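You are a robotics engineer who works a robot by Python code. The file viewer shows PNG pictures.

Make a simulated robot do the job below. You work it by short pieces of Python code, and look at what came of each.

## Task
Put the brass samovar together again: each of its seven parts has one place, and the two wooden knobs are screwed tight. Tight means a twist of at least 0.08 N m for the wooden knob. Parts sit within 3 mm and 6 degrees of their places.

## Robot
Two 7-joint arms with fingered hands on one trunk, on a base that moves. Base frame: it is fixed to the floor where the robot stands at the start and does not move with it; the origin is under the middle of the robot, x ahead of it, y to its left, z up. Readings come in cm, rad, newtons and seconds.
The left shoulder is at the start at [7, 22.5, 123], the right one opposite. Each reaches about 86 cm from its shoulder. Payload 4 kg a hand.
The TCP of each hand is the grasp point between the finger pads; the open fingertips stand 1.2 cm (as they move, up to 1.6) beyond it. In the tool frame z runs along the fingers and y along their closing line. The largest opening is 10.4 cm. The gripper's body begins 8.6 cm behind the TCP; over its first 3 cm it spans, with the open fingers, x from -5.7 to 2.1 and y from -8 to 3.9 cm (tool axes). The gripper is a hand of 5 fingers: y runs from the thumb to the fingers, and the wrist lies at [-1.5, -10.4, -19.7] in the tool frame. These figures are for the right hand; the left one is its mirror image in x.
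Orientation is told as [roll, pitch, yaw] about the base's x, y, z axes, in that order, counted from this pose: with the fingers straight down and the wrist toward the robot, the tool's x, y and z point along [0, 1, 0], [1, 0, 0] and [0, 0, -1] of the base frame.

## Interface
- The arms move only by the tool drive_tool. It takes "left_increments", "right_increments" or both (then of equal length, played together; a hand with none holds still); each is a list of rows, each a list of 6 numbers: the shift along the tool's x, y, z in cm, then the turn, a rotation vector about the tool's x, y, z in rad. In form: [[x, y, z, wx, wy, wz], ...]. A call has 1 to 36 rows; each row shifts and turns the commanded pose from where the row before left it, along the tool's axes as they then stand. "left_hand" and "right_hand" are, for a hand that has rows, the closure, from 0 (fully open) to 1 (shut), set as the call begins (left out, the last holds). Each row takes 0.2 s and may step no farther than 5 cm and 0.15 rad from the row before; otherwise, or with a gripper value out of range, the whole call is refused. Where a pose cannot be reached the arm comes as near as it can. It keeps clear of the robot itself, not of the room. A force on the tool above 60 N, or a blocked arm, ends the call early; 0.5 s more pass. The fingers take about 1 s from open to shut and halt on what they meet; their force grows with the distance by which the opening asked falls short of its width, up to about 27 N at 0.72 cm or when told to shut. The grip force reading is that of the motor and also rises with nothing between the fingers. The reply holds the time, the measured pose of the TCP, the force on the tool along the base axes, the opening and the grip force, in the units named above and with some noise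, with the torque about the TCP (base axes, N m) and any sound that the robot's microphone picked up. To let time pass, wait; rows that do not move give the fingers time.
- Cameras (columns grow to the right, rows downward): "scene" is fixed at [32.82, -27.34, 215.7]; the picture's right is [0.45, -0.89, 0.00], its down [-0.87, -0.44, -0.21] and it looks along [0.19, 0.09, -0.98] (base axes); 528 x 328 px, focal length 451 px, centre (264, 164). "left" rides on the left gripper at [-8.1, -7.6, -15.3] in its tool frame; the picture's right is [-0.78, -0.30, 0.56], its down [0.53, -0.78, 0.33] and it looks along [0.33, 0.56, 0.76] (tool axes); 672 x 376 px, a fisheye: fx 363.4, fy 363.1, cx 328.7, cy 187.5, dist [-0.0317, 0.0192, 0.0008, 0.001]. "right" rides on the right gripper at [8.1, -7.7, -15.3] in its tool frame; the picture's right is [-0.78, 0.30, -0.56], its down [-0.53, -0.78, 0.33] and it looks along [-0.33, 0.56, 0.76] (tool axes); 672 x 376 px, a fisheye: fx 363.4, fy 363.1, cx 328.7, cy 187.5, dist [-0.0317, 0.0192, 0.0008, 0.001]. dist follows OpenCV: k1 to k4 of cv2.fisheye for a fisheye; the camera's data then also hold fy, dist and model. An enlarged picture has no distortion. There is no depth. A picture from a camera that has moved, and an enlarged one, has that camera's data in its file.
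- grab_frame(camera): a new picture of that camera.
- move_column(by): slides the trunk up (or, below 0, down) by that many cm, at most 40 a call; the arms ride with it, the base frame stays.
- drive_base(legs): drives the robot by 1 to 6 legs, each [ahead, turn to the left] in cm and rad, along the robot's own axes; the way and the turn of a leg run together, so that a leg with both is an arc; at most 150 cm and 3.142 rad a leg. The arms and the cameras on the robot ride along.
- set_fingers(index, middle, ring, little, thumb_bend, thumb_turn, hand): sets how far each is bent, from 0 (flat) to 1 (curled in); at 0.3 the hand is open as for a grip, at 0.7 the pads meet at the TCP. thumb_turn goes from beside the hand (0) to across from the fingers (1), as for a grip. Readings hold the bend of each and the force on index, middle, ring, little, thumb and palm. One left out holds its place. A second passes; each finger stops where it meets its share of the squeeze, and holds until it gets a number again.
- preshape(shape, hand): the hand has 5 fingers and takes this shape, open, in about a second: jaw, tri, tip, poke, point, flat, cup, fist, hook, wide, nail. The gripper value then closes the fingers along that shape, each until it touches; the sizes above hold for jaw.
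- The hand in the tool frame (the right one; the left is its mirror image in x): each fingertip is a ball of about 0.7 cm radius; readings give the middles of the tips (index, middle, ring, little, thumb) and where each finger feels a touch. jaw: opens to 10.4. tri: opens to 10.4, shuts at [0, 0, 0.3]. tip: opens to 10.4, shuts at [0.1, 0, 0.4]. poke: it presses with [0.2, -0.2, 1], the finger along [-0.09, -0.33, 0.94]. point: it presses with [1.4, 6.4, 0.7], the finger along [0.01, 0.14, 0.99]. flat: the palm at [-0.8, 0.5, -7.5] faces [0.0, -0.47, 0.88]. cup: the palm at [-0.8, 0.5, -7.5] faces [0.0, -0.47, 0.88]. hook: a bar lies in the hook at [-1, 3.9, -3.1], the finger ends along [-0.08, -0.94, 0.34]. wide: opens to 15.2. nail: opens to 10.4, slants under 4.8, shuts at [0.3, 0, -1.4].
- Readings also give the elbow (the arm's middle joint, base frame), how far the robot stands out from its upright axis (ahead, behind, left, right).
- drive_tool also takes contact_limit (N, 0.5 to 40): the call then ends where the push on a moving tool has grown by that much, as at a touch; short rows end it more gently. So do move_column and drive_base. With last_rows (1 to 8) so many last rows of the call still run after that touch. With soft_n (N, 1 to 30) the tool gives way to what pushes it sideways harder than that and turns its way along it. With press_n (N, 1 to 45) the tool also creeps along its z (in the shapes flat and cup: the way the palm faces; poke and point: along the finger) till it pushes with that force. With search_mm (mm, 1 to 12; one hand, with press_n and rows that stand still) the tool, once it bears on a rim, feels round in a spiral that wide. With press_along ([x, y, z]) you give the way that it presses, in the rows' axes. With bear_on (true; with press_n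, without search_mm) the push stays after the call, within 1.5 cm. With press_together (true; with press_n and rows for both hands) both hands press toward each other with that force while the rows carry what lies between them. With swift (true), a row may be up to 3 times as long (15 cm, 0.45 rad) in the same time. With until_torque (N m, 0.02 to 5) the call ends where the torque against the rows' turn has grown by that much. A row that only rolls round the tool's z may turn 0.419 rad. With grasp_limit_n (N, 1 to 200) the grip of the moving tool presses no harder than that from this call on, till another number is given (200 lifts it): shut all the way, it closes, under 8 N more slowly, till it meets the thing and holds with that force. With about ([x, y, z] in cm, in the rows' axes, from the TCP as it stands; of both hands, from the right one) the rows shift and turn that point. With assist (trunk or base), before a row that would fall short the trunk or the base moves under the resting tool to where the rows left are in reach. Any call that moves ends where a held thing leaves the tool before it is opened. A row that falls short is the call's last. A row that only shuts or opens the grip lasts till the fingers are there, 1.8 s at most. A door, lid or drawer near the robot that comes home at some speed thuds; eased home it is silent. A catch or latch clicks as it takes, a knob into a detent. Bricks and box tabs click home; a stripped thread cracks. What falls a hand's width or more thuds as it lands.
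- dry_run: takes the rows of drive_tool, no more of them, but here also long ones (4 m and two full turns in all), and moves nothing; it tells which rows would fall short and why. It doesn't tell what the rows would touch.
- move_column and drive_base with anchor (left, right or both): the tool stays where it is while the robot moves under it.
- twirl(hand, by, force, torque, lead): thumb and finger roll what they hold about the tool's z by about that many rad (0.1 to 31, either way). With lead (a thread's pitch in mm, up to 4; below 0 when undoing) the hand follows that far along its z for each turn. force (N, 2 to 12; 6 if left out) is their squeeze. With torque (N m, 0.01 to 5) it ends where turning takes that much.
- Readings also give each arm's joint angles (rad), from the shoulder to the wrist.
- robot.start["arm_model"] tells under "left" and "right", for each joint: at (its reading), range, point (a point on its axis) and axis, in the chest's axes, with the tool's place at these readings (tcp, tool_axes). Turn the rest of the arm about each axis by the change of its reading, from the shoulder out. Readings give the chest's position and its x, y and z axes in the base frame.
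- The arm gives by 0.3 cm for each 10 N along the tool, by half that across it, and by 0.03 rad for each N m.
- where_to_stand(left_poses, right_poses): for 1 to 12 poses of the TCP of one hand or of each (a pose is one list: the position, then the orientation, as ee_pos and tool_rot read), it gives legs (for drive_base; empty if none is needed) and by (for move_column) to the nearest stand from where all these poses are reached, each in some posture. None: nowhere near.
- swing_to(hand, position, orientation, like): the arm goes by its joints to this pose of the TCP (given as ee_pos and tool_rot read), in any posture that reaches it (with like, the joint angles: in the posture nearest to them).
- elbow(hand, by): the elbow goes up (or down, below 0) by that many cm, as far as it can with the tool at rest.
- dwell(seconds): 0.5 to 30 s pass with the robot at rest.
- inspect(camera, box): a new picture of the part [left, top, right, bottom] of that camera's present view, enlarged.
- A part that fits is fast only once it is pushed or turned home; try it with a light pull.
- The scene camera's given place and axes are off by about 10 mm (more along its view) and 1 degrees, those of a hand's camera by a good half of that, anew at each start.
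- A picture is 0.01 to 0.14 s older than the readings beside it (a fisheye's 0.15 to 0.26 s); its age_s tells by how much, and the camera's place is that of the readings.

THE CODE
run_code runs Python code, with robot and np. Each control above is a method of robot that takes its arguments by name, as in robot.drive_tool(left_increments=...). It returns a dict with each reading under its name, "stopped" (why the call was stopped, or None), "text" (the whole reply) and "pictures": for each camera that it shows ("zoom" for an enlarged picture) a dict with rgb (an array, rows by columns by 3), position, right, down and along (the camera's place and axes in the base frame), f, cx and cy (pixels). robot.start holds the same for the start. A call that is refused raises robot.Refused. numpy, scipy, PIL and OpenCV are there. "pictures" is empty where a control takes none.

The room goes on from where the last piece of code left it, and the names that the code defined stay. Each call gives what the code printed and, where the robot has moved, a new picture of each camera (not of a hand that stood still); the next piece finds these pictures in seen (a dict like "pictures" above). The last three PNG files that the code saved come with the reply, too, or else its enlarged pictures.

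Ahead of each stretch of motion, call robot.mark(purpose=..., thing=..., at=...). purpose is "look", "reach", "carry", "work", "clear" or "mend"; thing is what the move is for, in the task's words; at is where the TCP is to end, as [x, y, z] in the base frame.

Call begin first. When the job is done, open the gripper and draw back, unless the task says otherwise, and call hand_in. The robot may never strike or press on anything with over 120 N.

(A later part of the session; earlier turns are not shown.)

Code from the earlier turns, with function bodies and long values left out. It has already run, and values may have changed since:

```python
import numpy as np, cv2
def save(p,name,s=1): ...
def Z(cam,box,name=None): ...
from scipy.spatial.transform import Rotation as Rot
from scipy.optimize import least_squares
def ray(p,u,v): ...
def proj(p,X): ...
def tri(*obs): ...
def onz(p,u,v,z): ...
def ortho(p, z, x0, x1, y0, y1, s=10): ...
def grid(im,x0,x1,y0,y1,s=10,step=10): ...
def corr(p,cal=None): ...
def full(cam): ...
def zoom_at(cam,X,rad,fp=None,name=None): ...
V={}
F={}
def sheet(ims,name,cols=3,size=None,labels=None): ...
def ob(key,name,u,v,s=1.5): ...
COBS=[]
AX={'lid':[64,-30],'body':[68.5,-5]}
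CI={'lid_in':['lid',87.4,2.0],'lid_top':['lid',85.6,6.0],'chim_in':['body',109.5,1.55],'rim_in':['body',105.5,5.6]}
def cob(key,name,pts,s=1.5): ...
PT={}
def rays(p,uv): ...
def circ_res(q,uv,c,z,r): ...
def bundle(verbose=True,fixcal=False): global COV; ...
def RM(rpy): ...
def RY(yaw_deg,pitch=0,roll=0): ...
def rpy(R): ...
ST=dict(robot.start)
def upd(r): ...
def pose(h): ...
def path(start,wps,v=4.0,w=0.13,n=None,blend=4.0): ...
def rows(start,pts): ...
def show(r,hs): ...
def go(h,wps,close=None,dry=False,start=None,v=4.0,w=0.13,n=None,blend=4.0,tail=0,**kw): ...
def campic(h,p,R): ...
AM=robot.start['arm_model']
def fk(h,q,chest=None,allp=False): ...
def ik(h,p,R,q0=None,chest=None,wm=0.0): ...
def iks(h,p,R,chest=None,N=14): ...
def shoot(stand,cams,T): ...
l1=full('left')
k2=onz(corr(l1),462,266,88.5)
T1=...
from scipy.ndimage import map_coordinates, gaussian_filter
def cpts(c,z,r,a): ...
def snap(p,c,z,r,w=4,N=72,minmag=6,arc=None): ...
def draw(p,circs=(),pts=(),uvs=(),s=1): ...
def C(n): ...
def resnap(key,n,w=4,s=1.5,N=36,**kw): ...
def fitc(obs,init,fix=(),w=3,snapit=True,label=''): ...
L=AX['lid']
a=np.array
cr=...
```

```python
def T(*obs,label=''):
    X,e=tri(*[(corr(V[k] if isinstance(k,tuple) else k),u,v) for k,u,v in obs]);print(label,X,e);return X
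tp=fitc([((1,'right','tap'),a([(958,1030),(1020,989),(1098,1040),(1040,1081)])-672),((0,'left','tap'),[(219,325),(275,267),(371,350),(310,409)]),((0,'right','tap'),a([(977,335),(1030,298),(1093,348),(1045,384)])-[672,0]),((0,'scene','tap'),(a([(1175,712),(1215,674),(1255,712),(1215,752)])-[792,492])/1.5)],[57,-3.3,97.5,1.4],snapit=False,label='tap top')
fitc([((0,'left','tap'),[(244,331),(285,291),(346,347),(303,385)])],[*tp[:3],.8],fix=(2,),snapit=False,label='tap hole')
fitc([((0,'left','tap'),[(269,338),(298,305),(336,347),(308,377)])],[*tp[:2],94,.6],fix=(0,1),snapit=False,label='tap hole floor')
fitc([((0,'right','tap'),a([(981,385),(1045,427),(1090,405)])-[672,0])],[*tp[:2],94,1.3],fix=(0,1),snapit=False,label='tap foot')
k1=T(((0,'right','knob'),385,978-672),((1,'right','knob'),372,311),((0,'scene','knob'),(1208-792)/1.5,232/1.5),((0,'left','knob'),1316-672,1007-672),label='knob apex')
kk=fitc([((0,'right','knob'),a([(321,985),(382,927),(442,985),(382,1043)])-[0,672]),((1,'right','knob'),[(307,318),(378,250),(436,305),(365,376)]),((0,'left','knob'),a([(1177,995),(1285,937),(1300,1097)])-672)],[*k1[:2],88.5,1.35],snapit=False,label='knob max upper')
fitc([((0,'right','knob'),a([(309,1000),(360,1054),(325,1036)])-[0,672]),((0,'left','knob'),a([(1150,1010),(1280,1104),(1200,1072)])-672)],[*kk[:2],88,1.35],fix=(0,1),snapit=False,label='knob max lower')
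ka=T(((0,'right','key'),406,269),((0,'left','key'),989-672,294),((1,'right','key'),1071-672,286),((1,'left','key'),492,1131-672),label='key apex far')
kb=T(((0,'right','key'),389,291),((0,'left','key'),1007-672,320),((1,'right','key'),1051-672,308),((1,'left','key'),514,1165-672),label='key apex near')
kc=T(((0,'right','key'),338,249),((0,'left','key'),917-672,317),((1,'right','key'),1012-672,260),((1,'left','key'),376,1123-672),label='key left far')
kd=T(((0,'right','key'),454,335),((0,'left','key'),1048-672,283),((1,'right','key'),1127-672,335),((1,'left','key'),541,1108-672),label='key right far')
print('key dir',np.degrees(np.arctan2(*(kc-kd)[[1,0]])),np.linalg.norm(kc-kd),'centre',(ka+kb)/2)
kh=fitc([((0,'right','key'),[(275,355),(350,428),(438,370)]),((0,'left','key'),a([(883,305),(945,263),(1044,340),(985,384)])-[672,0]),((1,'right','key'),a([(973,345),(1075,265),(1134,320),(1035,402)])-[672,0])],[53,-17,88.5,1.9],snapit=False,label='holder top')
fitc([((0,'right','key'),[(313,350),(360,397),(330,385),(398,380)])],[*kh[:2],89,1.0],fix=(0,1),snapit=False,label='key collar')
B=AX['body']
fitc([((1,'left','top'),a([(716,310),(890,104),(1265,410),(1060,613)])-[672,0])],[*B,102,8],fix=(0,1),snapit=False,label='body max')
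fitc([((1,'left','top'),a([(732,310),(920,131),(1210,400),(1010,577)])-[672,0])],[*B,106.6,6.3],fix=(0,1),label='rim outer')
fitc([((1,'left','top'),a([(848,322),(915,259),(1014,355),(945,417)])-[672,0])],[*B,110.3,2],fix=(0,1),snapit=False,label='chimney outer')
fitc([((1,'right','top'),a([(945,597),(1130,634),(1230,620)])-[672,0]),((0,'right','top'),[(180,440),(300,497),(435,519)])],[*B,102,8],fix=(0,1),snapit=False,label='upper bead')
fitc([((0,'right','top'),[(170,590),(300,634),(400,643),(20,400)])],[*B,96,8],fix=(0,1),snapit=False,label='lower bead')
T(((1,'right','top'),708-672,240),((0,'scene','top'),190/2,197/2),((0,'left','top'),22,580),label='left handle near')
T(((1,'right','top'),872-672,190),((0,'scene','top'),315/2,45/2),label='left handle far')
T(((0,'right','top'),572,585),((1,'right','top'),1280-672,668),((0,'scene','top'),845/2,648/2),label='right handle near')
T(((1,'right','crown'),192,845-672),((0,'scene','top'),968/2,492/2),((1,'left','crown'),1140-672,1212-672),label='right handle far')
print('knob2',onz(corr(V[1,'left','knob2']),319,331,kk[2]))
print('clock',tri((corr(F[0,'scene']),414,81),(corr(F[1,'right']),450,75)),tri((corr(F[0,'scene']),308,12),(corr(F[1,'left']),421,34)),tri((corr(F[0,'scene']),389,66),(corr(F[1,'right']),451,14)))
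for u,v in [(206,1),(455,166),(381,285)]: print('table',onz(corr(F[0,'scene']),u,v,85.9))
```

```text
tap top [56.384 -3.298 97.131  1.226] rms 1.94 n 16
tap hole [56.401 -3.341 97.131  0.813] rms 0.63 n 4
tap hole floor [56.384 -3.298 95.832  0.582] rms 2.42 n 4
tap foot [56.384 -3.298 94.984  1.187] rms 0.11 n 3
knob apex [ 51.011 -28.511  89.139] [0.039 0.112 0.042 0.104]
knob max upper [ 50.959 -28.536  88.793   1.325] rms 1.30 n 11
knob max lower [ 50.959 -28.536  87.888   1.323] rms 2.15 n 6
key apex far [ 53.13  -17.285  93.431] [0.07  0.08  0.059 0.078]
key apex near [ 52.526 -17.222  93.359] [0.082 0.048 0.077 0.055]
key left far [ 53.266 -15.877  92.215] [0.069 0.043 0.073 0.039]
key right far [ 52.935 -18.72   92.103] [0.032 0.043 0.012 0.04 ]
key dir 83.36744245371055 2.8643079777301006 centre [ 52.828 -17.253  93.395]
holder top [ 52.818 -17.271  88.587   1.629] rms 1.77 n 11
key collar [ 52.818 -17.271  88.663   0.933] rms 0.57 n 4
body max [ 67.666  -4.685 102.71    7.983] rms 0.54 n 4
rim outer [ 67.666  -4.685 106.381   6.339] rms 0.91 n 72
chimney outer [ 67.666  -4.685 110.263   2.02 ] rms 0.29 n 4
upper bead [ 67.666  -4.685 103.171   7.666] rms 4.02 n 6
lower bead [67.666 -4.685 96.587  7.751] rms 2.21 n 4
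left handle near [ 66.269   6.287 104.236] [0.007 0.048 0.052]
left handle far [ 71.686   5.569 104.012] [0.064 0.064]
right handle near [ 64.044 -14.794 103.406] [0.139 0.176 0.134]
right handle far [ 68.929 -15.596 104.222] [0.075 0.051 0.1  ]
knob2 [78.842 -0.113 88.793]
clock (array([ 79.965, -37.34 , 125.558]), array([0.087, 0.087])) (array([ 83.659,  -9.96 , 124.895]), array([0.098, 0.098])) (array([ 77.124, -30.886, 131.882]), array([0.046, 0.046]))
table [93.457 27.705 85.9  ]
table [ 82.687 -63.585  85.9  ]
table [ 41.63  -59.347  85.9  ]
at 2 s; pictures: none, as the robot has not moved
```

```python
def dry(h,wps):
    st=pose(h);r=robot.dry_run(**{h+'_increments':rows(st,[(np.array(p,float),R) for p,R in wps])});print(r['text']);return r
Lx,Ly=AX['lid'];Bx,By=AX['body']
r=dry('right',[((Lx,Ly,96),RY(-62)),((Lx,Ly,88.5),RY(-62)),((Lx,Ly,100),RY(-62)),((Lx,Ly+5,114),RY(-20)),((Bx,By,116),RY(24)),((Bx,By,108.7),RY(24))])
print([k for k in r.keys()])
ch=np.array(ST['chest position'])
for nm,p,y in [('lid',(Lx,Ly,88.5),-62),('place',(Bx,By,108.7),24),('knob',(51,-28.5,88.7),-7),('knobplace',(67,-9.5,110),-7),('vc',(74.1,-37.7,87.6),-30),('vcplace',(62.8,-4.1,109),-70),('cap',(74.6,-33,89),0),('crown',(75.6,-18.7,92.5),-7),('crownplace',(Bx,By,114),-7),('key',(52.8,-17.2,92),-7),('keyplace',(56.4,-3.3,100.5),-7)]:
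    print(nm)
    for q0 in [ST['right_joint angles'],[1.3,1.0,-1.5,2,-2.3,1.5,-1.5],[0.4,0.6,0.0,2,-2.3,1.6,-2.2]]:
        q,e,m=ik('right',np.array(p),RY(y),q0);print('   ',q.round(2),'err %.2f m %.2f'%(e,m),fk('right',q,allp=True)[2][3].round(0))
```

```text
right hand would fall short: row 2 (row 2: joint 1, 2 at its end (1 is at the shoulder); short by 1.4 cm and 0.0 rad; another posture of the arm reaches the last pose; with assist the robot looks for a place from which the rows are in reach)
right fingertips at the last pose, as now bent (base frame): [[72.5, -1.6, 108.6], [73.3, -3.1, 108.5], [74.0, -4.7, 108.9], [74.4, -6.1, 110.8], [62.1, -6.9, 108.7]]
['stopped', 'text', 'right hand would fall short', 'right fingertips at the last pose, as now bent (base frame)', 'pictures']
lid
    [-1.15  2.57  0.51  2.01 -2.04  1.19 -0.53] err 1.05 m 0.00 [ 48. -40. 133.]
    [ 1.51  0.86 -1.99  1.98 -2.29  1.61 -0.79] err 0.00 m 0.40 [ 44. -46. 121.]
    [ 1.5   0.86 -1.97  1.98 -2.29  1.62 -0.79] err 0.00 m 0.39 [ 44. -46. 121.]
place
    [-1.15  2.57  1.24  1.93 -1.84  0.98 -2.07] err 0.13 m 0.00 [ 48. -39. 134.]
    [ 1.55  0.6  -1.38  1.93 -2.03  1.35 -2.21] err 0.00 m 0.59 [ 50. -39. 123.]
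    [ 1.24  0.49 -0.99  1.93 -2.21  1.61 -2.38] err 0.00 m 0.40 [ 50. -37. 114.]
knob
    [-0.22  1.11 -0.28  2.47 -2.8   1.3  -2.06] err 0.01 m 0.04 [ 20. -52. 108.]
    [-0.19  1.15 -0.32  2.47 -2.8   1.28 -2.02] err 0.01 m 0.04 [ 20. -52. 109.]
    [-0.22  1.11 -0.28  2.47 -2.8   1.3  -2.07] err 0.01 m 0.04 [ 20. -52. 108.]
knobplace
    [-1.12  2.57  1.26  2.   -1.9   1.35 -1.55] err 0.01 m 0.00 [ 47. -39. 135.]
    [ 1.7   0.61 -1.5   2.   -2.06  1.61 -1.66] err 0.00 m 0.40 [ 49. -40. 127.]
    [ 1.69  0.61 -1.49  2.   -2.06  1.61 -1.67] err 0.00 m 0.39 [ 49. -40. 127.]
vc
    [-1.15  2.56  0.27  1.61 -2.24  0.56 -1.06] err 0.01 m 0.00 [ 47. -40. 133.]
    [ 1.22  1.02 -1.56  1.61 -2.44  1.09 -1.73] err 0.00 m 0.42 [ 39. -50. 116.]
    [ 1.09  1.01 -1.39  1.61 -2.48  1.14 -1.79] err 0.00 m 0.38 [ 38. -49. 115.]
vcplace
    [-1.15  2.57  1.37  2.04 -1.59  1.77 -0.56] err 11.70 m 0.00 [ 48. -39. 134.]
    [ 2.23  0.   -2.14  1.65 -1.24  1.61 -0.57] err 0.00 m 0.40 [ 48. -21. 142.]
    [ 2.23  0.   -2.14  1.65 -1.24  1.61 -0.56] err 0.00 m 0.39 [ 48. -21. 142.]
cap
    [-1.15  2.43  0.4   1.63 -2.33  0.34 -1.55] err 0.01 m 0.00 [ 45. -44. 132.]
    [ 1.26  1.04 -1.58  1.63 -2.25  0.81 -2.27] err 0.00 m 0.61 [ 39. -50. 117.]
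    [ 0.66  0.88 -0.7   1.63 -2.41  1.11 -2.6 ] err 0.00 m 0.40 [ 36. -47. 106.]
crown
    [-1.15  2.57  0.66  1.78 -2.2   0.71 -1.43] err 2.72 m 0.00 [ 48. -40. 133.]
    [ 1.32  0.74 -1.56  1.7  -2.39  1.19 -1.88] err 0.00 m 0.47 [ 46. -43. 117.]
    [ 1.14  0.72 -1.31  1.7  -2.47  1.28 -2.  ] err 0.00 m 0.39 [ 45. -43. 113.]
crownplace
    [-1.15  2.57  1.43  1.97 -1.87  1.41 -1.6 ] err 3.41 m 0.00 [ 48. -39. 134.]
    [ 1.84  0.45 -1.55  1.86 -1.94  1.61 -1.63] err 0.00 m 0.40 [ 51. -35. 131.]
    [ 1.83  0.45 -1.54  1.86 -1.95  1.61 -1.63] err 0.00 m 0.39 [ 51. -35. 131.]
key
    [-1.15  2.57  0.58  2.49 -2.61  1.23 -0.8 ] err 0.14 m 0.00 [ 48. -40. 133.]
    [ 1.65  0.84 -2.18  2.49 -2.62  1.43 -1.14] err 0.01 m 0.03 [ 45. -46. 124.]
    [ 1.64  0.84 -2.18  2.49 -2.62  1.43 -1.14] err 0.01 m 0.03 [ 45. -46. 124.]
keyplace
    [-1.15  2.57  1.12  2.36 -2.11  1.28 -1.13] err 5.78 m 0.00 [ 48. -39. 134.]
    [ 1.73  0.38 -1.82  2.25 -2.16  1.61 -1.11] err 0.00 m 0.26 [ 52. -33. 128.]
    [ 1.73  0.38 -1.81  2.25 -2.16  1.61 -1.11] err 0.00 m 0.26 [ 52. -33. 127.]
at 2 s; pictures: scene
```

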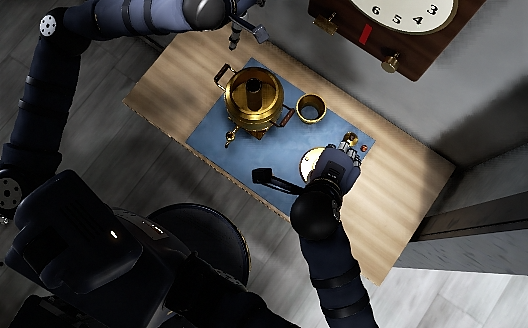

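```python
robot.mark(purpose='reach',thing='wooden knob',at=[74.7,0.6,124.7])
r=upd(robot.preshape(shape='tip',hand='left'));print(r['text'])
fl=full('left');fs=full('scene')
z=Z('scene',[170,0,300,81],'a.png');zh=z;zh['cam']='scene'
```

```text
clock: 2.7
left_ee_pos: [74.54, 0.49, 124.88]
left_tool_rot: [0.0, -0.001, 0.0]
left_wrist_force: [-0.9, -0.4, 0.0]
left_moment: [0.02, -0.03, 0.0]
left_opening: 9.75
left_grip_force: 0.1
left_shape: tip
left_bend: [0.31, 0.92, 0.93, 0.92, 0.3, 0.97]
left_finger forces: [0.1, 0.0, 0.0, 0.0, 0.0, 0.0]
left_fingertips: [[0.01, 5.85, 0.21], [0.94, -0.33, -4.45], [2.61, -0.72, -5.14], [3.73, -0.92, -5.69], [0.13, -5.95, 0.23]]
left_joint angles: [1.862, 0.234, -1.311, 1.356, -1.944, 1.658, -2.08]
left_elbow: [51.86, 28.34, 132.81]
right_ee_pos: [51.98, -28.96, 127.75]
right_tool_rot: [0.0, -0.001, -0.002]
right_wrist_force: [0.9, -0.3, 0.3]
right_moment: [-0.01, -0.01, 0.0]
right_opening: 10.34
right_grip_force: 0.1
right_shape: jaw
right_bend: [0.3, 0.3, 0.3, 0.3, 0.3, 0.97]
right_finger forces: [0.1, 0.1, 0.1, 0.0, 0.1, 0.0]
right_fingertips: [[0.62, 5.83, 0.34], [-1.16, 5.96, 0.38], [-2.74, 5.89, -0.01], [-4.23, 5.74, -1.89], [0.01, -5.92, 0.18]]
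right_joint angles: [0.093, 2.009, 0.639, 2.185, -1.244, 1.391, -2.306]
right_elbow: [21.05, -51.82, 138.44]
trunk travel left (down, up): [-72.5, 21.5]
robot x, y, heading: [14.06, 0.17, 0.003]
stands out: [67.3, 27.0, 35.6, 59.8]
chest position: [13.91, -0.02, 123.07]
chest axes: [[1.0, -0.001, 0.0001], [0.001, 1.0, 0.0001], [-0.0001, -0.0001, 1.0]]
at 3 s; pictures: scene, left, a.png
```

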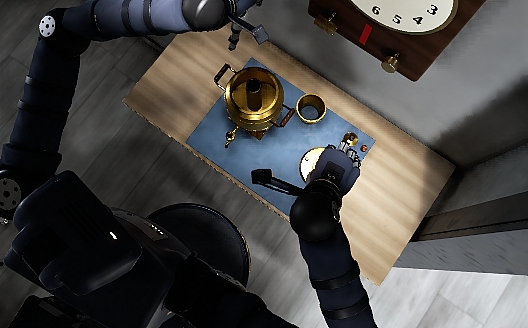

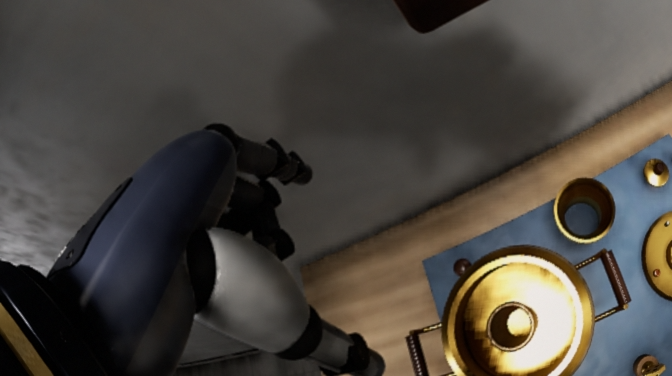

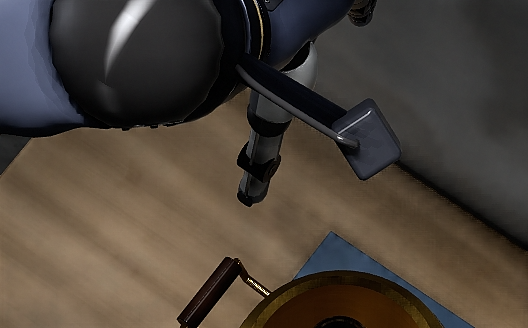

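```python
def hand_spheres(h,shape='tip',op=3.6):
    y=op/2+0.7;d=y-2.2
    S=[];N=[]
    def add(n,*s): S.append(s);N.append(n)
    fx=[0.1] if shape=='tip' else ([0.6,-1.1] if shape=='tri' else [0.6,-1.1,-2.8,-4.2])
    for x in fx:
        for s in [(x,y,0.45,.75),(x+.15,3.3+.8*d,-1.2,.9),(x+.3,4.1+.55*d,-3.2,1.0),(x+.4,3.5+.3*d,-5.3,1.1),(x+.5,2.6,-7.5,1.3)]: add('finger',*s)
    for x in [-1.0,-2.8,-4.5][len(fx)-1:]:
        for s in [(x,2.8,-7.5,1.3),(x,2.9,-5.6,1.1),(x,2.4,-3.9,1.1),(x,0.6,-3.8,1.0)]: add('curled',*s)
    for t in np.linspace(0,1,4):
        for x in (0.1,-1.8,-3.7): add('palm',x,1.9-7.4*t,-8.7-5.3*t,2.0)
    for s in [(0,-y,0.35,.75),(0,-3.2-.8*d,-1.6,1.0),(0,-4.2-.55*d,-4,1.2),(0.2,-4.8-.3*d,-6.5,1.4),(0.3,-5,-9,1.8)]: add('thumb',*s)
    add('flange',-1.5,-7.1,-15.3,3.4);add('wrist',-1.5,-10.4,-19.7,3.9);add('cam',8.5,-8.3,-16.2,2.1)
    for x in (3,4.5,6): add('bracket',x,-8,-16,1.2)
    S=np.array(S,float)
    if h=='left': S[:,0]*=-1
    return S,N
def seg(P,A,Bq):
    A=np.array(A,float);d=np.array(Bq,float)-A;t=np.clip((P-A)@d/(d@d),0,1);return np.linalg.norm(P-A-t[:,None]*d,axis=1)
def rev(P,c,prof):
    rz=np.stack([np.hypot(P[:,0]-c[0],P[:,1]-c[1]),P[:,2]],1);pr=np.array(prof,float)
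    d=np.min([seg(rz,pr[i],pr[i+1]) for i in range(len(pr)-1)],0)
    ins=(rz[:,1]>pr[0,1])&(rz[:,1]<pr[-1,1])&(rz[:,0]<np.interp(rz[:,1],pr[:,1],pr[:,0]))
    return np.where(ins,-d,d)
ex=np.array([np.cos(np.radians(-6.9)),np.sin(np.radians(-6.9))]);ey=np.array([-ex[1],ex[0]])
def box(P,lo,hi):
    Q=np.stack([(P[:,:2]-AX['body'])@ex,(P[:,:2]-AX['body'])@ey,P[:,2]],1)
    q=np.maximum(np.array(lo)-Q,Q-np.array(hi));return np.linalg.norm(np.maximum(q,0),axis=1)+np.minimum(q.max(1),0)
def loc(x,y,z): return np.array([*(AX['body']+x*ex+y*ey),z])
def unloc(P): return np.array([(np.array(P[:2])-AX['body'])@ex,(np.array(P[:2])-AX['body'])@ey,P[2]])
print('wall',unloc([93.46,27.7,0]),unloc([82.69,-63.6,0]),'clock',unloc([80,-37.3,125]),unloc([83.66,-9.96,125]),unloc([77.1,-30.9,132]),'handles',unloc([66.27,6.29,104]),unloc([71.69,5.57,104]),unloc([64.04,-14.8,104]),'knob2',unloc([78.85,-.1,0]))
ENV={'body':lambda P:rev(P,AX['body'],[(0,86),(4.8,86.01),(4.5,90),(5,93),(7.9,96),(8,103.2),(6.5,106),(6.4,107.4),(0,107.41)]),
 'chimney':lambda P:rev(P,AX['body'],[(0,107),(2.65,107.01),(2.65,109.3),(2.05,109.31),(2.05,110.5),(0,110.51)]),
 'plate':lambda P:box(P,(-5.6,-5.6,86),(5.6,5.6,88)),
 'table':lambda P:box(P,(-20,-58,80),(23,36,86.2)),
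 'wall':lambda P:21.8-(P[:,:2]-AX['body'])@ex,
 'clock':lambda P:np.minimum(box(P,(16,-31.5,124.5),(23,-3,170)),box(P,(12,-27,129),(17,-6,135))),
 'tap':lambda P:seg(P,loc(-7,0,96),loc(-14.5,0,95.5))-1.3,
 'crown':lambda P:rev(P,cr[:2],[(0,86),(3,86.01),(3,90),(4.3,92.4),(4.3,93.3),(0,93.31)])}
for s_,n_ in ((1,'hL'),(-1,'hR')):
    ENV[n_]=lambda P,s=s_:np.min([seg(P,loc(-2.4,s*10.75,104.1),loc(2.4,s*10.75,104.1))-0.9]+[seg(P,loc(x,s*7,101.8),loc(x,s*10,102.2))-0.5 for x in(-2.7,2.7)],0)
def clear(h,p,R,q=None,shape='tip',op=3.6,skip=(),chest=None,top=3):
    S,N=hand_spheres(h,shape,op);P=np.array(p)+S[:,:3]@R.T;r=S[:,3]
    if q is not None:
        pts=fk(h,q,chest,True)[2];t=np.linspace(0.15,1,8)[:,None]
        P=np.vstack([P,pts[5]+t*(pts[3]-pts[5])]);r=np.concatenate([r,np.linspace(4,5.5,8)]);N=N+['forearm']*8
    out=[]
    for n,f in ENV.items():
        if n in skip: continue
        d=f(P)-r
        if n=='table': d=np.where(S[:,2].tolist()+[-9]*(len(P)-len(S))>np.full(len(P),0.0),9,d)
        i=d.argmin();out.append((round(float(d[i]),1),n,N[i]))
    return sorted(out)[:top]
def RL(yaw,lean,pitch=0):
    # lean about the pinch axis (tool y); lean>0 tips the hand's top toward tool +x
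    return RY(yaw)@Rot.from_euler('y',-lean,degrees=True).as_matrix()@Rot.from_euler('x',pitch,degrees=True).as_matrix()
K2=np.array([78.85,-0.1,88.35])
for yaw in [-30,-45,-60,-75,-90,-105,-120]:
    for lean in [0,10,20,30,40,50]:
        R=RL(yaw,lean);p=K2-0.45*R[:,2]
        c=clear('left',p,R)
        if c[0][0]<0.3: continue
        s=''
        for q0 in (ST['left_joint angles'],[1.5,0.5,-1,1.1,1.7,-1.5,-0.8]):
            q,e,m=ik('left',p,R,q0);s+=' | %s e%.1f m%.2f'%(q.round(1),e,m)
        print(yaw,lean,c,s)
```

```text
wall [21.717 35.249  0.   ] [ 21.993 -56.683   0.   ] clock [ 16.163 -30.897 125.   ] [ 16.512  -3.315 125.   ] [ 12.515 -24.892 132.   ] handles [ -2.704  10.728 104.   ] [  2.763  10.664 104.   ] [ -2.385 -10.477 104.   ] knob2 [10.552  5.895  0.   ]
-30 40 [(1.0, 'hL', 'cam'), (1.5, 'table', 'curled'), (2.3, 'plate', 'thumb')]  | [ 1.   0.4 -1.1  1.1 -1.6  0.8 -3. ] e2.9 m0.00 | [ 1.   0.3 -1.   0.9  1.7 -0.9 -0.1] e0.0 m0.68
-30 50 [(0.4, 'table', 'curled'), (2.3, 'plate', 'thumb'), (3.3, 'hL', 'cam')]  | [ 0.9  0.3 -0.9  1.1 -1.6  0.9 -3. ] e4.7 m0.00 | [ 1.   0.2 -0.9  0.7  1.9 -1.  -0.3] e0.0 m0.62
-45 30 [(0.8, 'hL', 'cam'), (2.6, 'table', 'curled'), (2.8, 'plate', 'thumb')]  | [ 1.2  0.4 -1.4  1.2 -1.6  0.8 -3. ] e6.6 m0.00 | [ 1.1  0.2 -1.   0.7  1.7 -1.1 -0.4] e0.0 m0.57
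-45 40 [(1.5, 'table', 'curled'), (2.4, 'wall', 'palm'), (2.8, 'plate', 'thumb')]  | [ 1.1  0.4 -1.2  1.1 -1.6  0.9 -3. ] e8.4 m0.00 | [ 1.2  0.  -0.9  0.2  1.8 -1.2 -0.7] e0.0 m0.20
-45 50 [(0.4, 'table', 'curled'), (2.0, 'wall', 'palm'), (2.9, 'plate', 'thumb')]  | [ 1.   0.3 -0.9  1.1 -1.6  1.  -3. ] e10.0 m0.00 | [ 1.2 -0.  -1.   0.1  2.  -1.3 -0.7] e1.8 m0.09
-60 30 [(1.9, 'wall', 'palm'), (2.4, 'hL', 'cam'), (2.6, 'table', 'curled')]  | [ 1.2  0.4 -1.5  1.3 -1.6  0.8 -3. ] e12.2 m0.00 | [ 1.3 -0.1 -1.1  0.1  1.9 -1.3 -0.9] e1.2 m0.10
-60 40 [(1.1, 'wall', 'palm'), (1.5, 'table', 'curled'), (3.5, 'plate', 'thumb')]  | [ 1.1  0.4 -1.2  1.2 -1.6  1.  -3. ] e14.0 m0.00 | [ 1.2 -0.  -1.   0.1  1.9 -1.4 -0.9] e3.4 m0.09
-60 50 [(0.4, 'table', 'curled'), (0.5, 'wall', 'wrist'), (3.5, 'plate', 'thumb')]  | [ 1.   0.3 -1.   1.1 -1.6  1.2 -3. ] e15.3 m0.00 | [ 1.2 -0.  -1.   0.1  1.9 -1.4 -0.8] e5.5 m0.09
-75 20 [(1.5, 'hL', 'cam'), (2.4, 'wall', 'palm'), (2.9, 'table', 'finger')]  | [ 1.5  0.4 -1.9  1.4 -1.6  0.5 -3. ] e15.4 m0.00 | [ 1.3 -0.1 -1.2  0.1  1.9 -1.3 -1.1] e1.6 m0.09
-75 30 [(0.7, 'wall', 'wrist'), (2.6, 'table', 'curled'), (4.1, 'plate', 'thumb')]  | [ 1.3  0.4 -1.6  1.4 -1.6  0.8 -3. ] e17.9 m0.00 | [ 1.3 -0.1 -1.1  0.1  1.9 -1.4 -1.1] e4.2 m0.09
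-90 10 [(0.9, 'hL', 'cam'), (2.9, 'body', 'finger'), (2.9, 'table', 'finger')]  | [ 1.5 -0.  -2.6  0.5 -2.9 -1.1 -1.6] e5.8 m0.00 | [ 1.3 -0.1 -1.3  0.1  1.9 -1.4 -1.4] e1.4 m0.10
-90 20 [(0.4, 'wall', 'wrist'), (2.9, 'table', 'finger'), (3.4, 'hL', 'cam')]  | [ 1.7  0.2 -2.4  1.5 -1.6  0.1 -3. ] e20.3 m0.00 | [ 1.3 -0.1 -1.2  0.1  1.9 -1.4 -1.3] e4.2 m0.09
-105 0 [(1.0, 'body', 'finger'), (1.7, 'hL', 'cam'), (2.9, 'table', 'finger')]  | [ 1.6  0.  -2.6  0.6 -2.9 -1.  -1.9] e6.2 m0.00 | [ 1.3 -0.1 -1.4  0.1  2.  -1.4 -1.7] e0.8 m0.10
-105 10 [(1.0, 'wall', 'wrist'), (2.2, 'body', 'finger'), (2.9, 'table', 'finger')]  | [ 1.5 -0.  -2.6  0.4 -2.9 -1.3 -1.8] e8.4 m0.00 | [ 1.3 -0.1 -1.2  0.1  1.7 -1.5 -1.6] e3.6 m0.09
-120 0 [(0.5, 'body', 'finger'), (1.9, 'wall', 'wrist'), (2.9, 'table', 'finger')]  | [ 1.5 -0.  -2.6  0.5 -2.9 -1.2 -2.1] e8.8 m0.00 | [ 1.3 -0.2 -1.2  0.1  1.7 -1.5 -1.9] e2.8 m0.09
at 3 s; pictures: none, as the robot has not moved
```

```python
def chestT():
    return np.array(ST['chest position']),np.array(ST['chest axes']).T
CH=[None]
def fk(h,q,chest=None,allp=False):
    m=AM[h];R=np.eye(3);t=np.zeros(3);pts=[]
    for i in range(7):
        a=np.array(m['axis'][i]);a=a/np.linalg.norm(a);p=np.array(m['point'][i])
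        pts.append(R@p+t)
        Ri=Rot.from_rotvec(a*(q[i]-m['at'][i])).as_matrix()
        t=t+R@(p-Ri@p);R=R@Ri
    c,Cm=chestT() if chest is None else chest
    P=Cm@(R@np.array(m['tcp'])+t)+c;Q=Cm@R@np.array(m['tool_axes']).T
    return (P,Q,np.array(pts)@Cm.T+c) if allp else (P,Q)
def simswing(h,q0,q1,chest=None,shape='tip',op=10):
    p0,p1=fk(h,q0,chest)[0],fk(h,q1,chest)[0]
    for t in np.linspace(0,1,9):
        q=np.array(q0)+t*(np.array(q1)-q0);P,Q,pts=fk(h,q,chest,True)
        print('   %.2f'%t,P.round(0),'dev %.0f'%seg(P[None],p0,p1)[0],'elb',pts[3].round(0),clear(h,P,Q,q,shape,op,chest=chest,top=1))
ch2=(np.array([14,0,123.]),Rot.from_euler('z',-0.21).as_matrix())
qf=[1.3,0.2,-1.2,0.6,1.9,-1.4,-1.5]
for yaw,lean in [(-105,0),(-100,0),(-100,5),(-105,4)]:
    R=RL(yaw,lean);p=K2-0.45*R[:,2];q,e,m=ik('left',p,R,qf,ch2);print(yaw,lean,q.round(2),round(e,2),round(m,2),clear('left',p,R,q,chest=ch2,top=4))
for p,y in [((79.5,1,100),-103),((79.5,3,112),-103),((74,14,116),-90),((68.25,0.15,110),-7),((68.25,0.15,110),-30)]:
    q,e,m=ik('left',np.array(p),RY(y),qf,ch2);print(p,y,q.round(2),round(e,2),round(m,2),clear('left',p,RY(y),q,chest=ch2))
print('right')
qr=ST['right_joint angles']
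for y in [25,35]:
  for q0 in [[1.4,1.0,-1.7,2,-2.0,0.9,-2.6],[1.8,1.2,-2.1,2,-2.0,0.7,-2.6],[0.3,.68,0,1.9,1.1,-1.57,-.45],[1.2,1,-1.4,1.9,1.1,-1.2,0.2]]:
    for z in (88.5,104):
        q,e,m=ik('right',np.array([Lx,Ly,z]),RY(y),q0,ch2);print(y,z,q.round(2),round(e,2),round(m,2),fk('right',q,ch2,True)[2][3].round(0))
for p,y,q0 in [((60,-32,106),10,[1.4,1.0,-1.7,2,-2.0,0.9,-2.6]),((60,-32,106),10,[0.6,.8,-.6,2,-2.0,1.5,-2.6]),((60,-32,106),30,[0.5,.8,-.4,1.9,1.1,-1.57,-.3])]:
    q,e,m=ik('right',np.array(p),RY(y),q0,ch2);print(p,y,q.round(2),round(e,2),round(m,2));simswing('right',qr,q,ch2,'jaw')
```

```text
-105 0 [ 1.2   0.4  -1.24  0.82  1.84 -1.29 -1.36] 0.0 0.72 [(1.0, 'body', 'finger'), (1.7, 'hL', 'cam'), (2.9, 'table', 'finger'), (3.8, 'plate', 'finger')]
-100 0 [ 1.19  0.44 -1.24  0.9   1.82 -1.22 -1.25] 0.0 0.78 [(1.0, 'hL', 'cam'), (1.2, 'body', 'finger'), (2.9, 'table', 'finger'), (4.0, 'plate', 'finger')]
-100 5 [ 1.22  0.36 -1.25  0.74  1.86 -1.32 -1.29] 0.0 0.69 [(1.4, 'hL', 'cam'), (1.8, 'body', 'finger'), (2.9, 'table', 'finger'), (3.5, 'wall', 'wrist')]
-105 4 [ 1.23  0.33 -1.25  0.68  1.86 -1.37 -1.39] 0.0 0.64 [(1.5, 'body', 'finger'), (2.1, 'hL', 'cam'), (2.9, 'table', 'finger'), (3.0, 'wall', 'wrist')]
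(79.5, 1, 100) -103 [ 1.36  0.48 -1.21  0.95  1.86 -1.41 -1.18] 0.0 0.6 [(1.6, 'body', 'finger'), (4.2, 'wall', 'wrist'), (7.1, 'hL', 'thumb')]
(79.5, 3, 112) -103 [ 1.55  0.5  -1.17  0.93  1.91 -1.59 -1.1 ] 0.0 0.42 [(4.5, 'wall', 'wrist'), (6.5, 'body', 'finger'), (8.6, 'clock', 'palm')]
(74, 14, 116) -90 [ 1.53  0.9  -1.09  1.39  1.95 -1.57 -0.8 ] 0.0 0.44 [(9.0, 'table', 'finger'), (11.4, 'hL', 'finger'), (11.7, 'wall', 'curled')]
(68.25, 0.15, 110) -7 [ 1.63  0.67 -1.43  2.01  1.06 -1.61  1.38] 0.0 0.4 [(1.4, 'body', 'finger'), (2.0, 'chimney', 'finger'), (6.4, 'hL', 'thumb')]
(68.25, 0.15, 110) -30 [ 1.26  0.67 -0.97  2.01  1.01 -1.61  0.8 ] 0.0 0.4 [(1.0, 'chimney', 'finger'), (1.4, 'body', 'finger'), (5.8, 'hL', 'thumb')]
right
25 88.5 [ 1.53  0.92 -1.99  1.83 -2.06  0.55 -2.6 ] 0.0 0.4 [ 32. -52. 121.]
25 104 [ 2.06  0.93 -2.17  1.93 -1.6   0.68 -2.77] 0.0 0.24 [ 29. -52. 132.]
25 88.5 [ 1.59  0.9  -2.07  1.83 -2.07  0.51 -2.56] 0.0 0.44 [ 32. -52. 122.]
25 104 [ 2.06  0.93 -2.17  1.93 -1.6   0.67 -2.77] 0.0 0.24 [ 29. -52. 132.]
25 88.5 [ 0.37  0.41 -0.25  1.83  0.7  -1.43 -0.25] 0.0 0.58 [ 26. -39.  95.]
25 104 [ 0.77  0.64 -0.43  1.93  1.01 -1.61  0.08] 0.0 0.4 [ 32. -46. 105.]
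25 88.5 [ 1.04  0.95 -1.34  1.83  1.04 -0.82  0.3 ] 0.0 0.69 [ 29. -52. 113.]
25 104 [ 1.31  0.99 -1.22  1.93  1.31 -1.12  0.29] 0.0 0.58 [ 29. -53. 119.]
35 88.5 [ 1.72  0.85 -2.25  1.77 -1.7   0.35 -2.97] 0.02 0.03 [ 34. -51. 125.]
35 104 [ 1.82  0.99 -1.87  1.91 -1.57  0.81 -3.  ] 1.15 0.0 [ 29. -53. 127.]
35 88.5 [ 1.72  0.84 -2.25  1.77 -1.7   0.35 -2.97] 0.02 0.03 [ 34. -51. 125.]
35 104 [ 1.82  0.99 -1.87  1.91 -1.57  0.81 -3.  ] 1.15 0.0 [ 29. -53. 127.]
35 88.5 [ 0.41  0.44 -0.26  1.76  0.84 -1.44 -0.42] 0.0 0.57 [ 27. -40.  96.]
35 104 [ 0.78  0.63 -0.41  1.87  1.12 -1.61 -0.12] 0.0 0.4 [ 32. -46. 105.]
35 88.5 [ 1.05  0.94 -1.34  1.76  1.25 -0.79 -0.02] 0.0 0.75 [ 29. -52. 113.]
35 104 [ 1.3   0.98 -1.19  1.87  1.45 -1.11  0.03] 0.0 0.64 [ 30. -53. 118.]
(60, -32, 106) 10 [ 1.63  1.12 -1.55  2.08 -1.89  1.09 -2.48] 0.0 0.44
   0.00 [ 45. -36. 128.] dev 0 elb [ 10. -52. 138.] [(9.0, 'table', 'finger')]
   0.12 [ 46. -41. 126.] dev 5 elb [  8. -53. 134.] [(9.0, 'table', 'finger')]
   0.25 [ 47. -43. 123.] dev 8 elb [  8. -55. 130.] [(9.0, 'table', 'finger')]
   0.38 [ 49. -44. 120.] dev 9 elb [  9. -56. 127.] [(9.0, 'table', 'finger')]
   0.50 [ 51. -43. 116.] dev 9 elb [ 11. -56. 124.] [(9.0, 'table', 'finger')]
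   0.62 [ 54. -41. 113.] dev 7 elb [ 15. -56. 122.] [(9.0, 'table', 'finger')]
   0.75 [ 56. -37. 110.] dev 5 elb [ 18. -56. 121.] [(9.0, 'table', 'finger')]
   0.88 [ 58. -34. 108.] dev 2 elb [ 22. -56. 122.] [(9.0, 'table', 'finger')]
   1.00 [ 60. -32. 106.] dev 0 elb [ 26. -55. 124.] [(9.0, 'table', 'finger')]
(60, -32, 106) 10 [ 1.05  1.   -0.84  2.08 -2.02  1.39 -2.61] 0.0 0.4
   0.00 [ 45. -36. 128.] dev 0 elb [ 10. -52. 138.] [(9.0, 'table', 'finger')]
   0.12 [ 46. -40. 126.] dev 4 elb [  9. -54. 134.] [(9.0, 'table', 'finger')]
   0.25 [ 47. -43. 123.] dev 8 elb [  9. -55. 130.] [(9.0, 'table', 'finger')]
   0.38 [ 48. -45. 120.] dev 10 elb [ 10. -56. 126.] [(9.0, 'table', 'finger')]
   0.50 [ 50. -45. 116.] dev 11 elb [ 12. -56. 122.] [(9.0, 'table', 'finger')]
   0.62 [ 52. -43. 113.] dev 10 elb [ 15. -56. 119.] [(9.0, 'table', 'finger')]
   0.75 [ 55. -40. 110.] dev 7 elb [ 19. -56. 117.] [(9.0, 'table', 'finger')]
   0.88 [ 58. -36. 108.] dev 4 elb [ 23. -55. 115.] [(9.0, 'table', 'finger')]
   1.00 [ 60. -32. 106.] dev 0 elb [ 27. -53. 115.] [(9.0, 'table', 'finger')]
(60, -32, 106) 30 [ 0.77  0.76 -0.38  1.97  1.18 -1.61 -0.01] 0.0 0.4
   0.00 [ 45. -36. 128.] dev 0 elb [ 10. -52. 138.] [(9.0, 'table', 'finger')]
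   0.12 [ 48. -28. 132.] dev 9 elb [ 10. -54. 133.] [(9.0, 'table', 'finger')]
   0.25 [ 49. -27. 142.] dev 17 elb [ 10. -55. 128.] [(9.0, 'table', 'finger')]
   0.38 [ 51. -35. 151.] dev 24 elb [ 11. -56. 123.] [(9.0, 'table', 'finger')]
   0.50 [ 55. -47. 150.] dev 27 elb [ 14. -56. 119.] [(9.0, 'table', 'finger')]
   0.62 [ 61. -55. 141.] dev 28 elb [ 17. -55. 114.] [(9.0, 'table', 'finger')]
   0.75 [ 66. -54. 126.] dev 25 elb [ 21. -54. 111.] [(9.0, 'table', 'finger')]
   0.88 [ 66. -44. 113.] dev 15 elb [ 25. -52. 108.] [(9.0, 'table', 'finger')]
   1.00 [ 60. -32. 106.] dev 0 elb [ 29. -49. 107.] [(9.0, 'table', 'finger')]
at 3 s; pictures: none, as the robot has not moved
```

```python
def maxdev(h,q0,q1,chest):
    p0,p1=fk(h,q0,chest)[0],fk(h,q1,chest)[0];P=np.array([fk(h,np.array(q0)+t*(np.array(q1)-q0),chest)[0] for t in np.linspace(0,1,13)])
    return seg(P,p0,p1).max(),P[:,2].min()-min(p0[2],p1[2]),P[:,0].max()
ql=ST['left_joint angles']
for W1,y1,p1 in [((60,20,124),-35,0),((62,20,124),-35,-25),((62,20,124),-35,-45),((55,25,115),-30,0),((60,22,105),-30,0)]:
    R1=RY(y1,p1);q1,e,m=ik('left',np.array(W1),R1,ql,ch2);print(W1,y1,p1,q1.round(2),round(e,2),round(m,2))
    for W2,y2 in [((68,18,118),-95),((72,16,116),-100),((64,22,118),-60),((66,24,105),-60)]:
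        q2,e,m=ik('left',np.array(W2),RY(y2),qf,ch2);print('     ',W2,y2,q2.round(2),round(e,2),round(m,2),np.round(maxdev('left',q1,q2,ch2),1))
```

```text
(60, 20, 124) -35 0 [ 1.66  1.32 -0.89  2.13 -1.41  1.62 -2.68] 0.0 0.32
      (68, 18, 118) -95 [ 1.58  1.09 -1.13  1.58  2.1  -1.61 -0.82] 0.0 0.4 [35.6  0.  86.8]
      (72, 16, 116) -100 [ 1.62  0.96 -1.24  1.39  2.1  -1.61 -0.99] 0.0 0.4 [36.4  0.  90.7]
      (64, 22, 118) -60 [ 1.49  1.39 -1.    1.95  1.9  -1.41 -0.21] 0.0 0.56 [32.4 -0.  79.5]
      (66, 24, 105) -60 [ 1.27  1.49 -1.2   1.96  1.83 -1.05 -0.43] 0.0 0.55 [24.8  0.  81.6]
(62, 20, 124) -35 -25 [ 2.14  1.66 -1.52  2.33 -1.53  1.02 -2.75] 0.0 0.19
      (68, 18, 118) -95 [ 1.58  1.09 -1.13  1.58  2.1  -1.61 -0.82] 0.0 0.4 [32.1  0.  85.3]
      (72, 16, 116) -100 [ 1.62  0.96 -1.24  1.39  2.1  -1.61 -0.99] 0.0 0.4 [33.2  0.  89. ]
      (64, 22, 118) -60 [ 1.49  1.39 -1.    1.95  1.9  -1.41 -0.21] 0.0 0.56 [28.8  0.  78.6]
      (66, 24, 105) -60 [ 1.27  1.49 -1.2   1.96  1.83 -1.05 -0.43] 0.0 0.55 [20.7  0.  80.3]
(62, 20, 124) -35 -45 [ 1.34  1.96 -1.06  2.47 -1.81  0.29 -2.61] 0.0 0.04
      (68, 18, 118) -95 [ 1.58  1.09 -1.13  1.58  2.1  -1.61 -0.82] 0.0 0.4 [29.9 -1.3 84.3]
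      (72, 16, 116) -100 [ 1.62  0.96 -1.24  1.39  2.1  -1.61 -0.99] 0.0 0.4 [31.  -1.6 87.7]
      (64, 22, 118) -60 [ 1.49  1.39 -1.    1.95  1.9  -1.41 -0.21] 0.0 0.56 [26.1  0.  77.6]
      (66, 24, 105) -60 [ 1.27  1.49 -1.2   1.96  1.83 -1.05 -0.43] 0.0 0.55 [21.2  0.  78.8]
(55, 25, 115) -30 0 [ 2.57  1.76 -1.96  2.41 -1.48  1.49 -2.73] 0.0 0.1
      (68, 18, 118) -95 [ 1.58  1.09 -1.13  1.58  2.1  -1.61 -0.82] 0.0 0.4 [35.1  0.  85. ]
      (72, 16, 116) -100 [ 1.62  0.96 -1.24  1.39  2.1  -1.61 -0.99] 0.0 0.4 [36.9  0.  88.9]
      (64, 22, 118) -60 [ 1.49  1.39 -1.    1.95  1.9  -1.41 -0.21] 0.0 0.56 [32.8  0.  77.9]
      (66, 24, 105) -60 [ 1.27  1.49 -1.2   1.96  1.83 -1.05 -0.43] 0.0 0.55 [30.3  0.  79.5]
(60, 22, 105) -30 0 [ 1.53  1.63 -1.46  2.38 -1.82  1.04 -2.62] 0.0 0.13
      (68, 18, 118) -95 [ 1.58  1.09 -1.13  1.58  2.1  -1.61 -0.82] 0.0 0.4 [25.8  0.  87.3]
      (72, 16, 116) -100 [ 1.62  0.96 -1.24  1.39  2.1  -1.61 -0.99] 0.0 0.4 [25.9  0.  90.7]
      (64, 22, 118) -60 [ 1.49  1.39 -1.    1.95  1.9  -1.41 -0.21] 0.0 0.56 [24.4  0.  80.1]
      (66, 24, 105) -60 [ 1.27  1.49 -1.2   1.96  1.83 -1.05 -0.43] 0.0 0.55 [27.   0.  80.1]
at 3 s; pictures: none, as the robot has not moved
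```

```python
Rt=Rot.from_euler('z',-0.21).as_matrix();c0=np.array([14.06,0.17,0])
for W1,y1,p1 in [((67,22,100),-25,-10),((67,22,102),-25,-20),((69,22,103),-25,-25)]:
  for q0 in (ql,[1.4,1.0,-1.3,1.8,-2,.6,-2.3]):
    R1=RY(y1,p1);q1,e,m=ik('left',np.array(W1),R1,q0,ch2);print(W1,y1,p1,q1.round(2),round(e,2),round(m,2),fk('left',q1,ch2,True)[2][3].round(0))
    for W2,y2,p2 in [((76,18,98),-90,0),((72,19,100),-70,-10),((70,20,102),-50,-15)]:
        q2,e,m=ik('left',np.array(W2),RY(y2,p2),[*q1[:4],1.7,-1,-.5],ch2);print('     ',W2,y2,q2.round(2),round(e,2),round(m,2),np.round(maxdev('left',q1,q2,ch2),1))
W1u=Rt.T@(np.array([67,22,102.])-c0)+c0;print(W1u)
r=go('left',[((66,22,122),RY(-8,-12)),(W1u,RY(-13,-20))],dry=True)
st=pose('left')
for p,R in path(st,[((66,22,122),RY(-8,-12)),(W1u,RY(-13,-20))])[::2]: print(p.round(0),clear('left',p,R,op=10,skip=('table',),top=1))
```

```text
(67, 22, 100) -25 -10 [ 1.48  1.55 -1.67  2.25 -2.23  0.73 -2.39] 0.0 0.27 [ 35.  52. 123.]
      (76, 18, 98) -90 [ 1.4   1.   -1.48  1.33  2.08 -1.2  -1.16] 0.0 0.78 [24.2 -1.2 92.2]
      (72, 19, 100) -70 [ 1.4   1.29 -1.52  1.71  2.1  -0.83 -0.86] 0.0 0.76 [19.8 -0.6 85. ]
      (70, 20, 102) -50 [ 1.48  1.48 -1.63  1.99  1.72 -0.55 -0.28] 0.0 0.52 [17.2  0.  78.9]
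(67, 22, 100) -25 -10 [ 1.25  1.55 -1.44  2.25 -2.23  0.74 -2.39] 0.0 0.27 [ 35.  52. 122.]
      (76, 18, 98) -90 [ 1.29  0.99 -1.3   1.33  1.99 -1.26 -1.13] 0.0 0.75 [25.2 -1.2 92.4]
      (72, 19, 100) -70 [ 1.22  1.29 -1.31  1.71  2.03 -0.87 -0.83] 0.0 0.81 [20.6 -0.6 85.4]
      (70, 20, 102) -50 [ 1.26  1.48 -1.4   1.99  1.71 -0.57 -0.27] 0.0 0.52 [17.5  0.  79. ]
(67, 22, 102) -25 -20 [ 1.6   1.64 -1.83  2.31 -2.47  0.59 -2.23] 0.0 0.2 [ 32.  53. 122.]
      (76, 18, 98) -90 [ 1.47  1.   -1.58  1.33  2.14 -1.17 -1.19] 0.0 0.73 [24.  -1.5 91.4]
      (72, 19, 100) -70 [ 1.5   1.29 -1.65  1.71  2.14 -0.8  -0.88] 0.0 0.72 [18.9 -1.  84.3]
      (70, 20, 102) -50 [ 1.62  1.48 -1.77  1.99  1.73 -0.54 -0.28] 0.0 0.52 [16.   0.  78.4]
(67, 22, 102) -25 -20 [ 1.48  1.64 -1.72  2.31 -2.48  0.58 -2.22] 0.0 0.2 [ 32.  53. 123.]
      (76, 18, 98) -90 [ 1.42  1.   -1.5   1.33  2.09 -1.19 -1.17] 0.0 0.77 [24.4 -1.5 91.5]
      (72, 19, 100) -70 [ 1.42  1.29 -1.55  1.71  2.11 -0.82 -0.87] 0.0 0.75 [19.3 -1.  84.5]
      (70, 20, 102) -50 [ 1.51  1.48 -1.66  1.99  1.73 -0.55 -0.28] 0.0 0.52 [16.1  0.  78.5]
(69, 22, 103) -25 -25 [ 1.94  1.64 -2.18  2.28 -2.57  0.52 -2.17] 0.0 0.24 [ 32.  53. 122.]
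      (76, 18, 98) -90 [ 1.62  0.99 -1.82  1.33  2.27 -1.1  -1.24] 0.0 0.6 [23.9 -1.5 91.2]
      (72, 19, 100) -70 [ 1.74  1.28 -1.94  1.71  2.24 -0.74 -0.94] 0.0 0.62 [17.9 -1.2 84.3]
      (70, 20, 102) -50 [ 1.94  1.47 -2.11  1.99  1.77 -0.5  -0.3 ] 0.0 0.45 [15.5  0.  78.5]
(69, 22, 103) -25 -25 [ 1.94  1.64 -2.17  2.28 -2.57  0.52 -2.17] 0.0 0.24 [ 32.  53. 122.]
      (76, 18, 98) -90 [ 1.62  0.99 -1.82  1.33  2.27 -1.1  -1.24] 0.0 0.6 [23.9 -1.5 91.2]
      (72, 19, 100) -70 [ 1.73  1.28 -1.94  1.71  2.24 -0.74 -0.94] 0.0 0.62 [17.9 -1.2 84.3]
      (70, 20, 102) -50 [ 1.94  1.47 -2.11  1.99  1.77 -0.5  -0.3 ] 0.0 0.45 [15.5 -0.  78.5]
[ 61.286  32.556 102.   ]
14 rows: every row is in reach
left fingertips at the last pose, as now bent (base frame): [[66.7, 31.5, 103.7], [59.6, 34.0, 106.2], [59.4, 35.7, 106.9], [59.4, 36.8, 107.4], [55.9, 34.0, 99.7]]
[ 74.   2. 125.] [(9.2, 'wall', 'finger')]
[ 72.   8. 124.] [(12.4, 'wall', 'finger')]
[ 69.  15. 123.] [(16.2, 'wall', 'finger')]
[ 66.  21. 121.] [(19.8, 'wall', 'finger')]
[ 64.  25. 115.] [(20.5, 'hL', 'finger')]
[ 63.  29. 109.] [(20.8, 'hL', 'finger')]
[ 62.  32. 103.] [(22.6, 'hL', 'finger')]
at 5 s; pictures: scene
```

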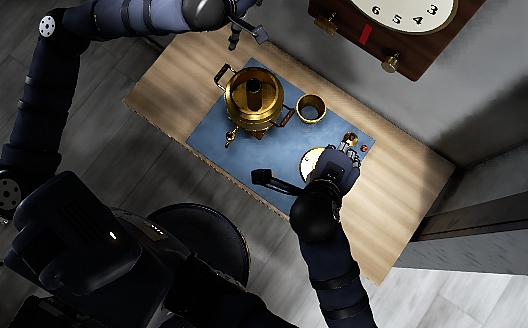

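```python
robot.mark(purpose='reach',thing='wooden knob',at=[74.5,0.5,124.9])
r=upd(robot.drive_base(legs=[[0,-0.21]],anchor='left'));show(r,['left','right']);print(r['robot x, y, heading'],r['chest position'],r['chest axes'])
ql=ST['left_joint angles']
for W1,y1,p1 in [((73,22,101),-33,-20),((75,22,101),-30,-20),((76,22,100),-28,-15),((76,22,101),-28,-22)]:
    R1=RY(y1,p1);q1,e,m=ik('left',np.array(W1),R1,ql);print(W1,y1,p1,q1.round(2),round(e,2),round(m,2),fk('left',q1,None,True)[2][3].round(0))
    for W2,y2,p2 in [((78,16,97),-90,0),((76,19,99),-65,-10)]:
        q2,e,m=ik('left',np.array(W2),RY(y2,p2),[*q1[:4],1.7,-1,-.5]);print('     ',W2,y2,q2.round(2),round(e,2),round(m,2),np.round(maxdev('left',q1,q2,None),1))
    go('left',[((73,19,120),RY(y1*.5,p1*.3)),(W1,R1)],dry=True)
```

```text
t 8.0 stopped: None
left pos [74.54, 0.71, 124.77] rot [ 0.06 -0.23  0.06] F [-1.0, 0.4, -0.1] M [0.0, -0.01, -0.01] open 9.75 grip 0.0 ff [0.0, 0.1, 0.0, 0.0, 0.0, 0.0]
   q [1.866, 0.534, -1.311, 1.583, -1.934, 1.756, -1.984] elbow [55.92, 29.57, 132.03] chest z 123.07
right pos [45.39, -36.27, 127.74] rot [  0.     0.06 -11.97] F [-0.2, 0.0, 0.4] M [0.0, 0.01, 0.0] open 10.34 grip 0.0 ff [0.0, 0.0, 0.1, 0.0, 0.0, 0.1]
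   q [0.093, 2.012, 0.635, 2.185, -1.243, 1.388, -2.307] elbow [10.06, -52.21, 138.3] chest z 123.07
[14.19, 0.14, -0.205] [13.94, -0.05, 123.07] [[0.9783, -0.2071, -0.0002], [0.2071, 0.9783, 0.0004], [0.0002, -0.0004, 1.0]]
(73, 22, 101) -33 -20 [ 1.91  1.48 -2.17  2.03 -2.1   0.37 -2.63] 0.0 0.37 [ 37.  52. 124.]
      (78, 16, 97) -90 [ 1.57  0.9  -1.77  1.22  2.26 -1.1  -1.26] 0.0 0.6 [25.  -1.4 94.2]
      (76, 19, 99) -65 [ 1.65  1.19 -1.88  1.58  2.23 -0.7  -0.91] 0.0 0.63 [18.8 -1.  88.1]
12 rows: every row is in reach
left fingertips at the last pose, as now bent (base frame): [[77.7, 19.1, 102.9], [71.9, 23.9, 105.3], [72.3, 25.5, 106.0], [72.6, 26.6, 106.5], [68.4, 25.1, 98.8]]
(75, 22, 101) -30 -20 [ 1.44  1.45 -1.66  1.99 -2.16  0.44 -2.57] 0.0 0.43 [ 38.  51. 122.]
      (78, 16, 97) -90 [ 1.38  0.9  -1.45  1.22  2.06 -1.21 -1.18] 0.0 0.8 [24.7 -1.4 95.1]
      (76, 19, 99) -65 [ 1.35  1.21 -1.48  1.58  2.06 -0.8  -0.82] 0.0 0.8 [19.6 -0.8 89.3]
12 rows: every row is in reach
left fingertips at the last pose, as now bent (base frame): [[79.8, 19.3, 102.8], [73.8, 23.8, 105.3], [74.1, 25.5, 106.0], [74.4, 26.6, 106.5], [70.2, 24.8, 98.8]]
(76, 22, 100) -28 -15 [ 1.43  1.38 -1.62  1.93 -2.09  0.55 -2.6 ] 0.0 0.4 [ 40.  50. 122.]
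      (78, 16, 97) -90 [ 1.36  0.9  -1.42  1.22  2.05 -1.22 -1.18] 0.0 0.79 [25.1 -1.3 95.7]
      (76, 19, 99) -65 [ 1.33  1.21 -1.45  1.58  2.05 -0.81 -0.81] 0.0 0.81 [20.5 -0.6 89.9]
12 rows: every row is in reach
left fingertips at the last pose, as now bent (base frame): [[81.0, 19.4, 101.3], [75.0, 23.6, 104.5], [75.3, 25.3, 105.2], [75.6, 26.3, 105.7], [70.9, 24.8, 98.3]]
(76, 22, 101) -28 -22 [ 1.42  1.43 -1.65  1.98 -2.29  0.42 -2.43] 0.0 0.54 [ 38.  51. 122.]
      (78, 16, 97) -90 [ 1.37  0.9  -1.44  1.22  2.05 -1.21 -1.18] 0.0 0.8 [24.1 -1.6 95.3]
      (76, 19, 99) -65 [ 1.34  1.21 -1.47  1.58  2.05 -0.81 -0.81] 0.0 0.81 [19.  -0.9 89.5]
12 rows: every row is in reach
left fingertips at the last pose, as now bent (base frame): [[80.9, 19.5, 103.0], [74.6, 23.9, 105.2], [74.8, 25.5, 105.9], [75.1, 26.7, 106.4], [71.2, 24.6, 98.6]]
at 11 s; pictures: scene, right
```

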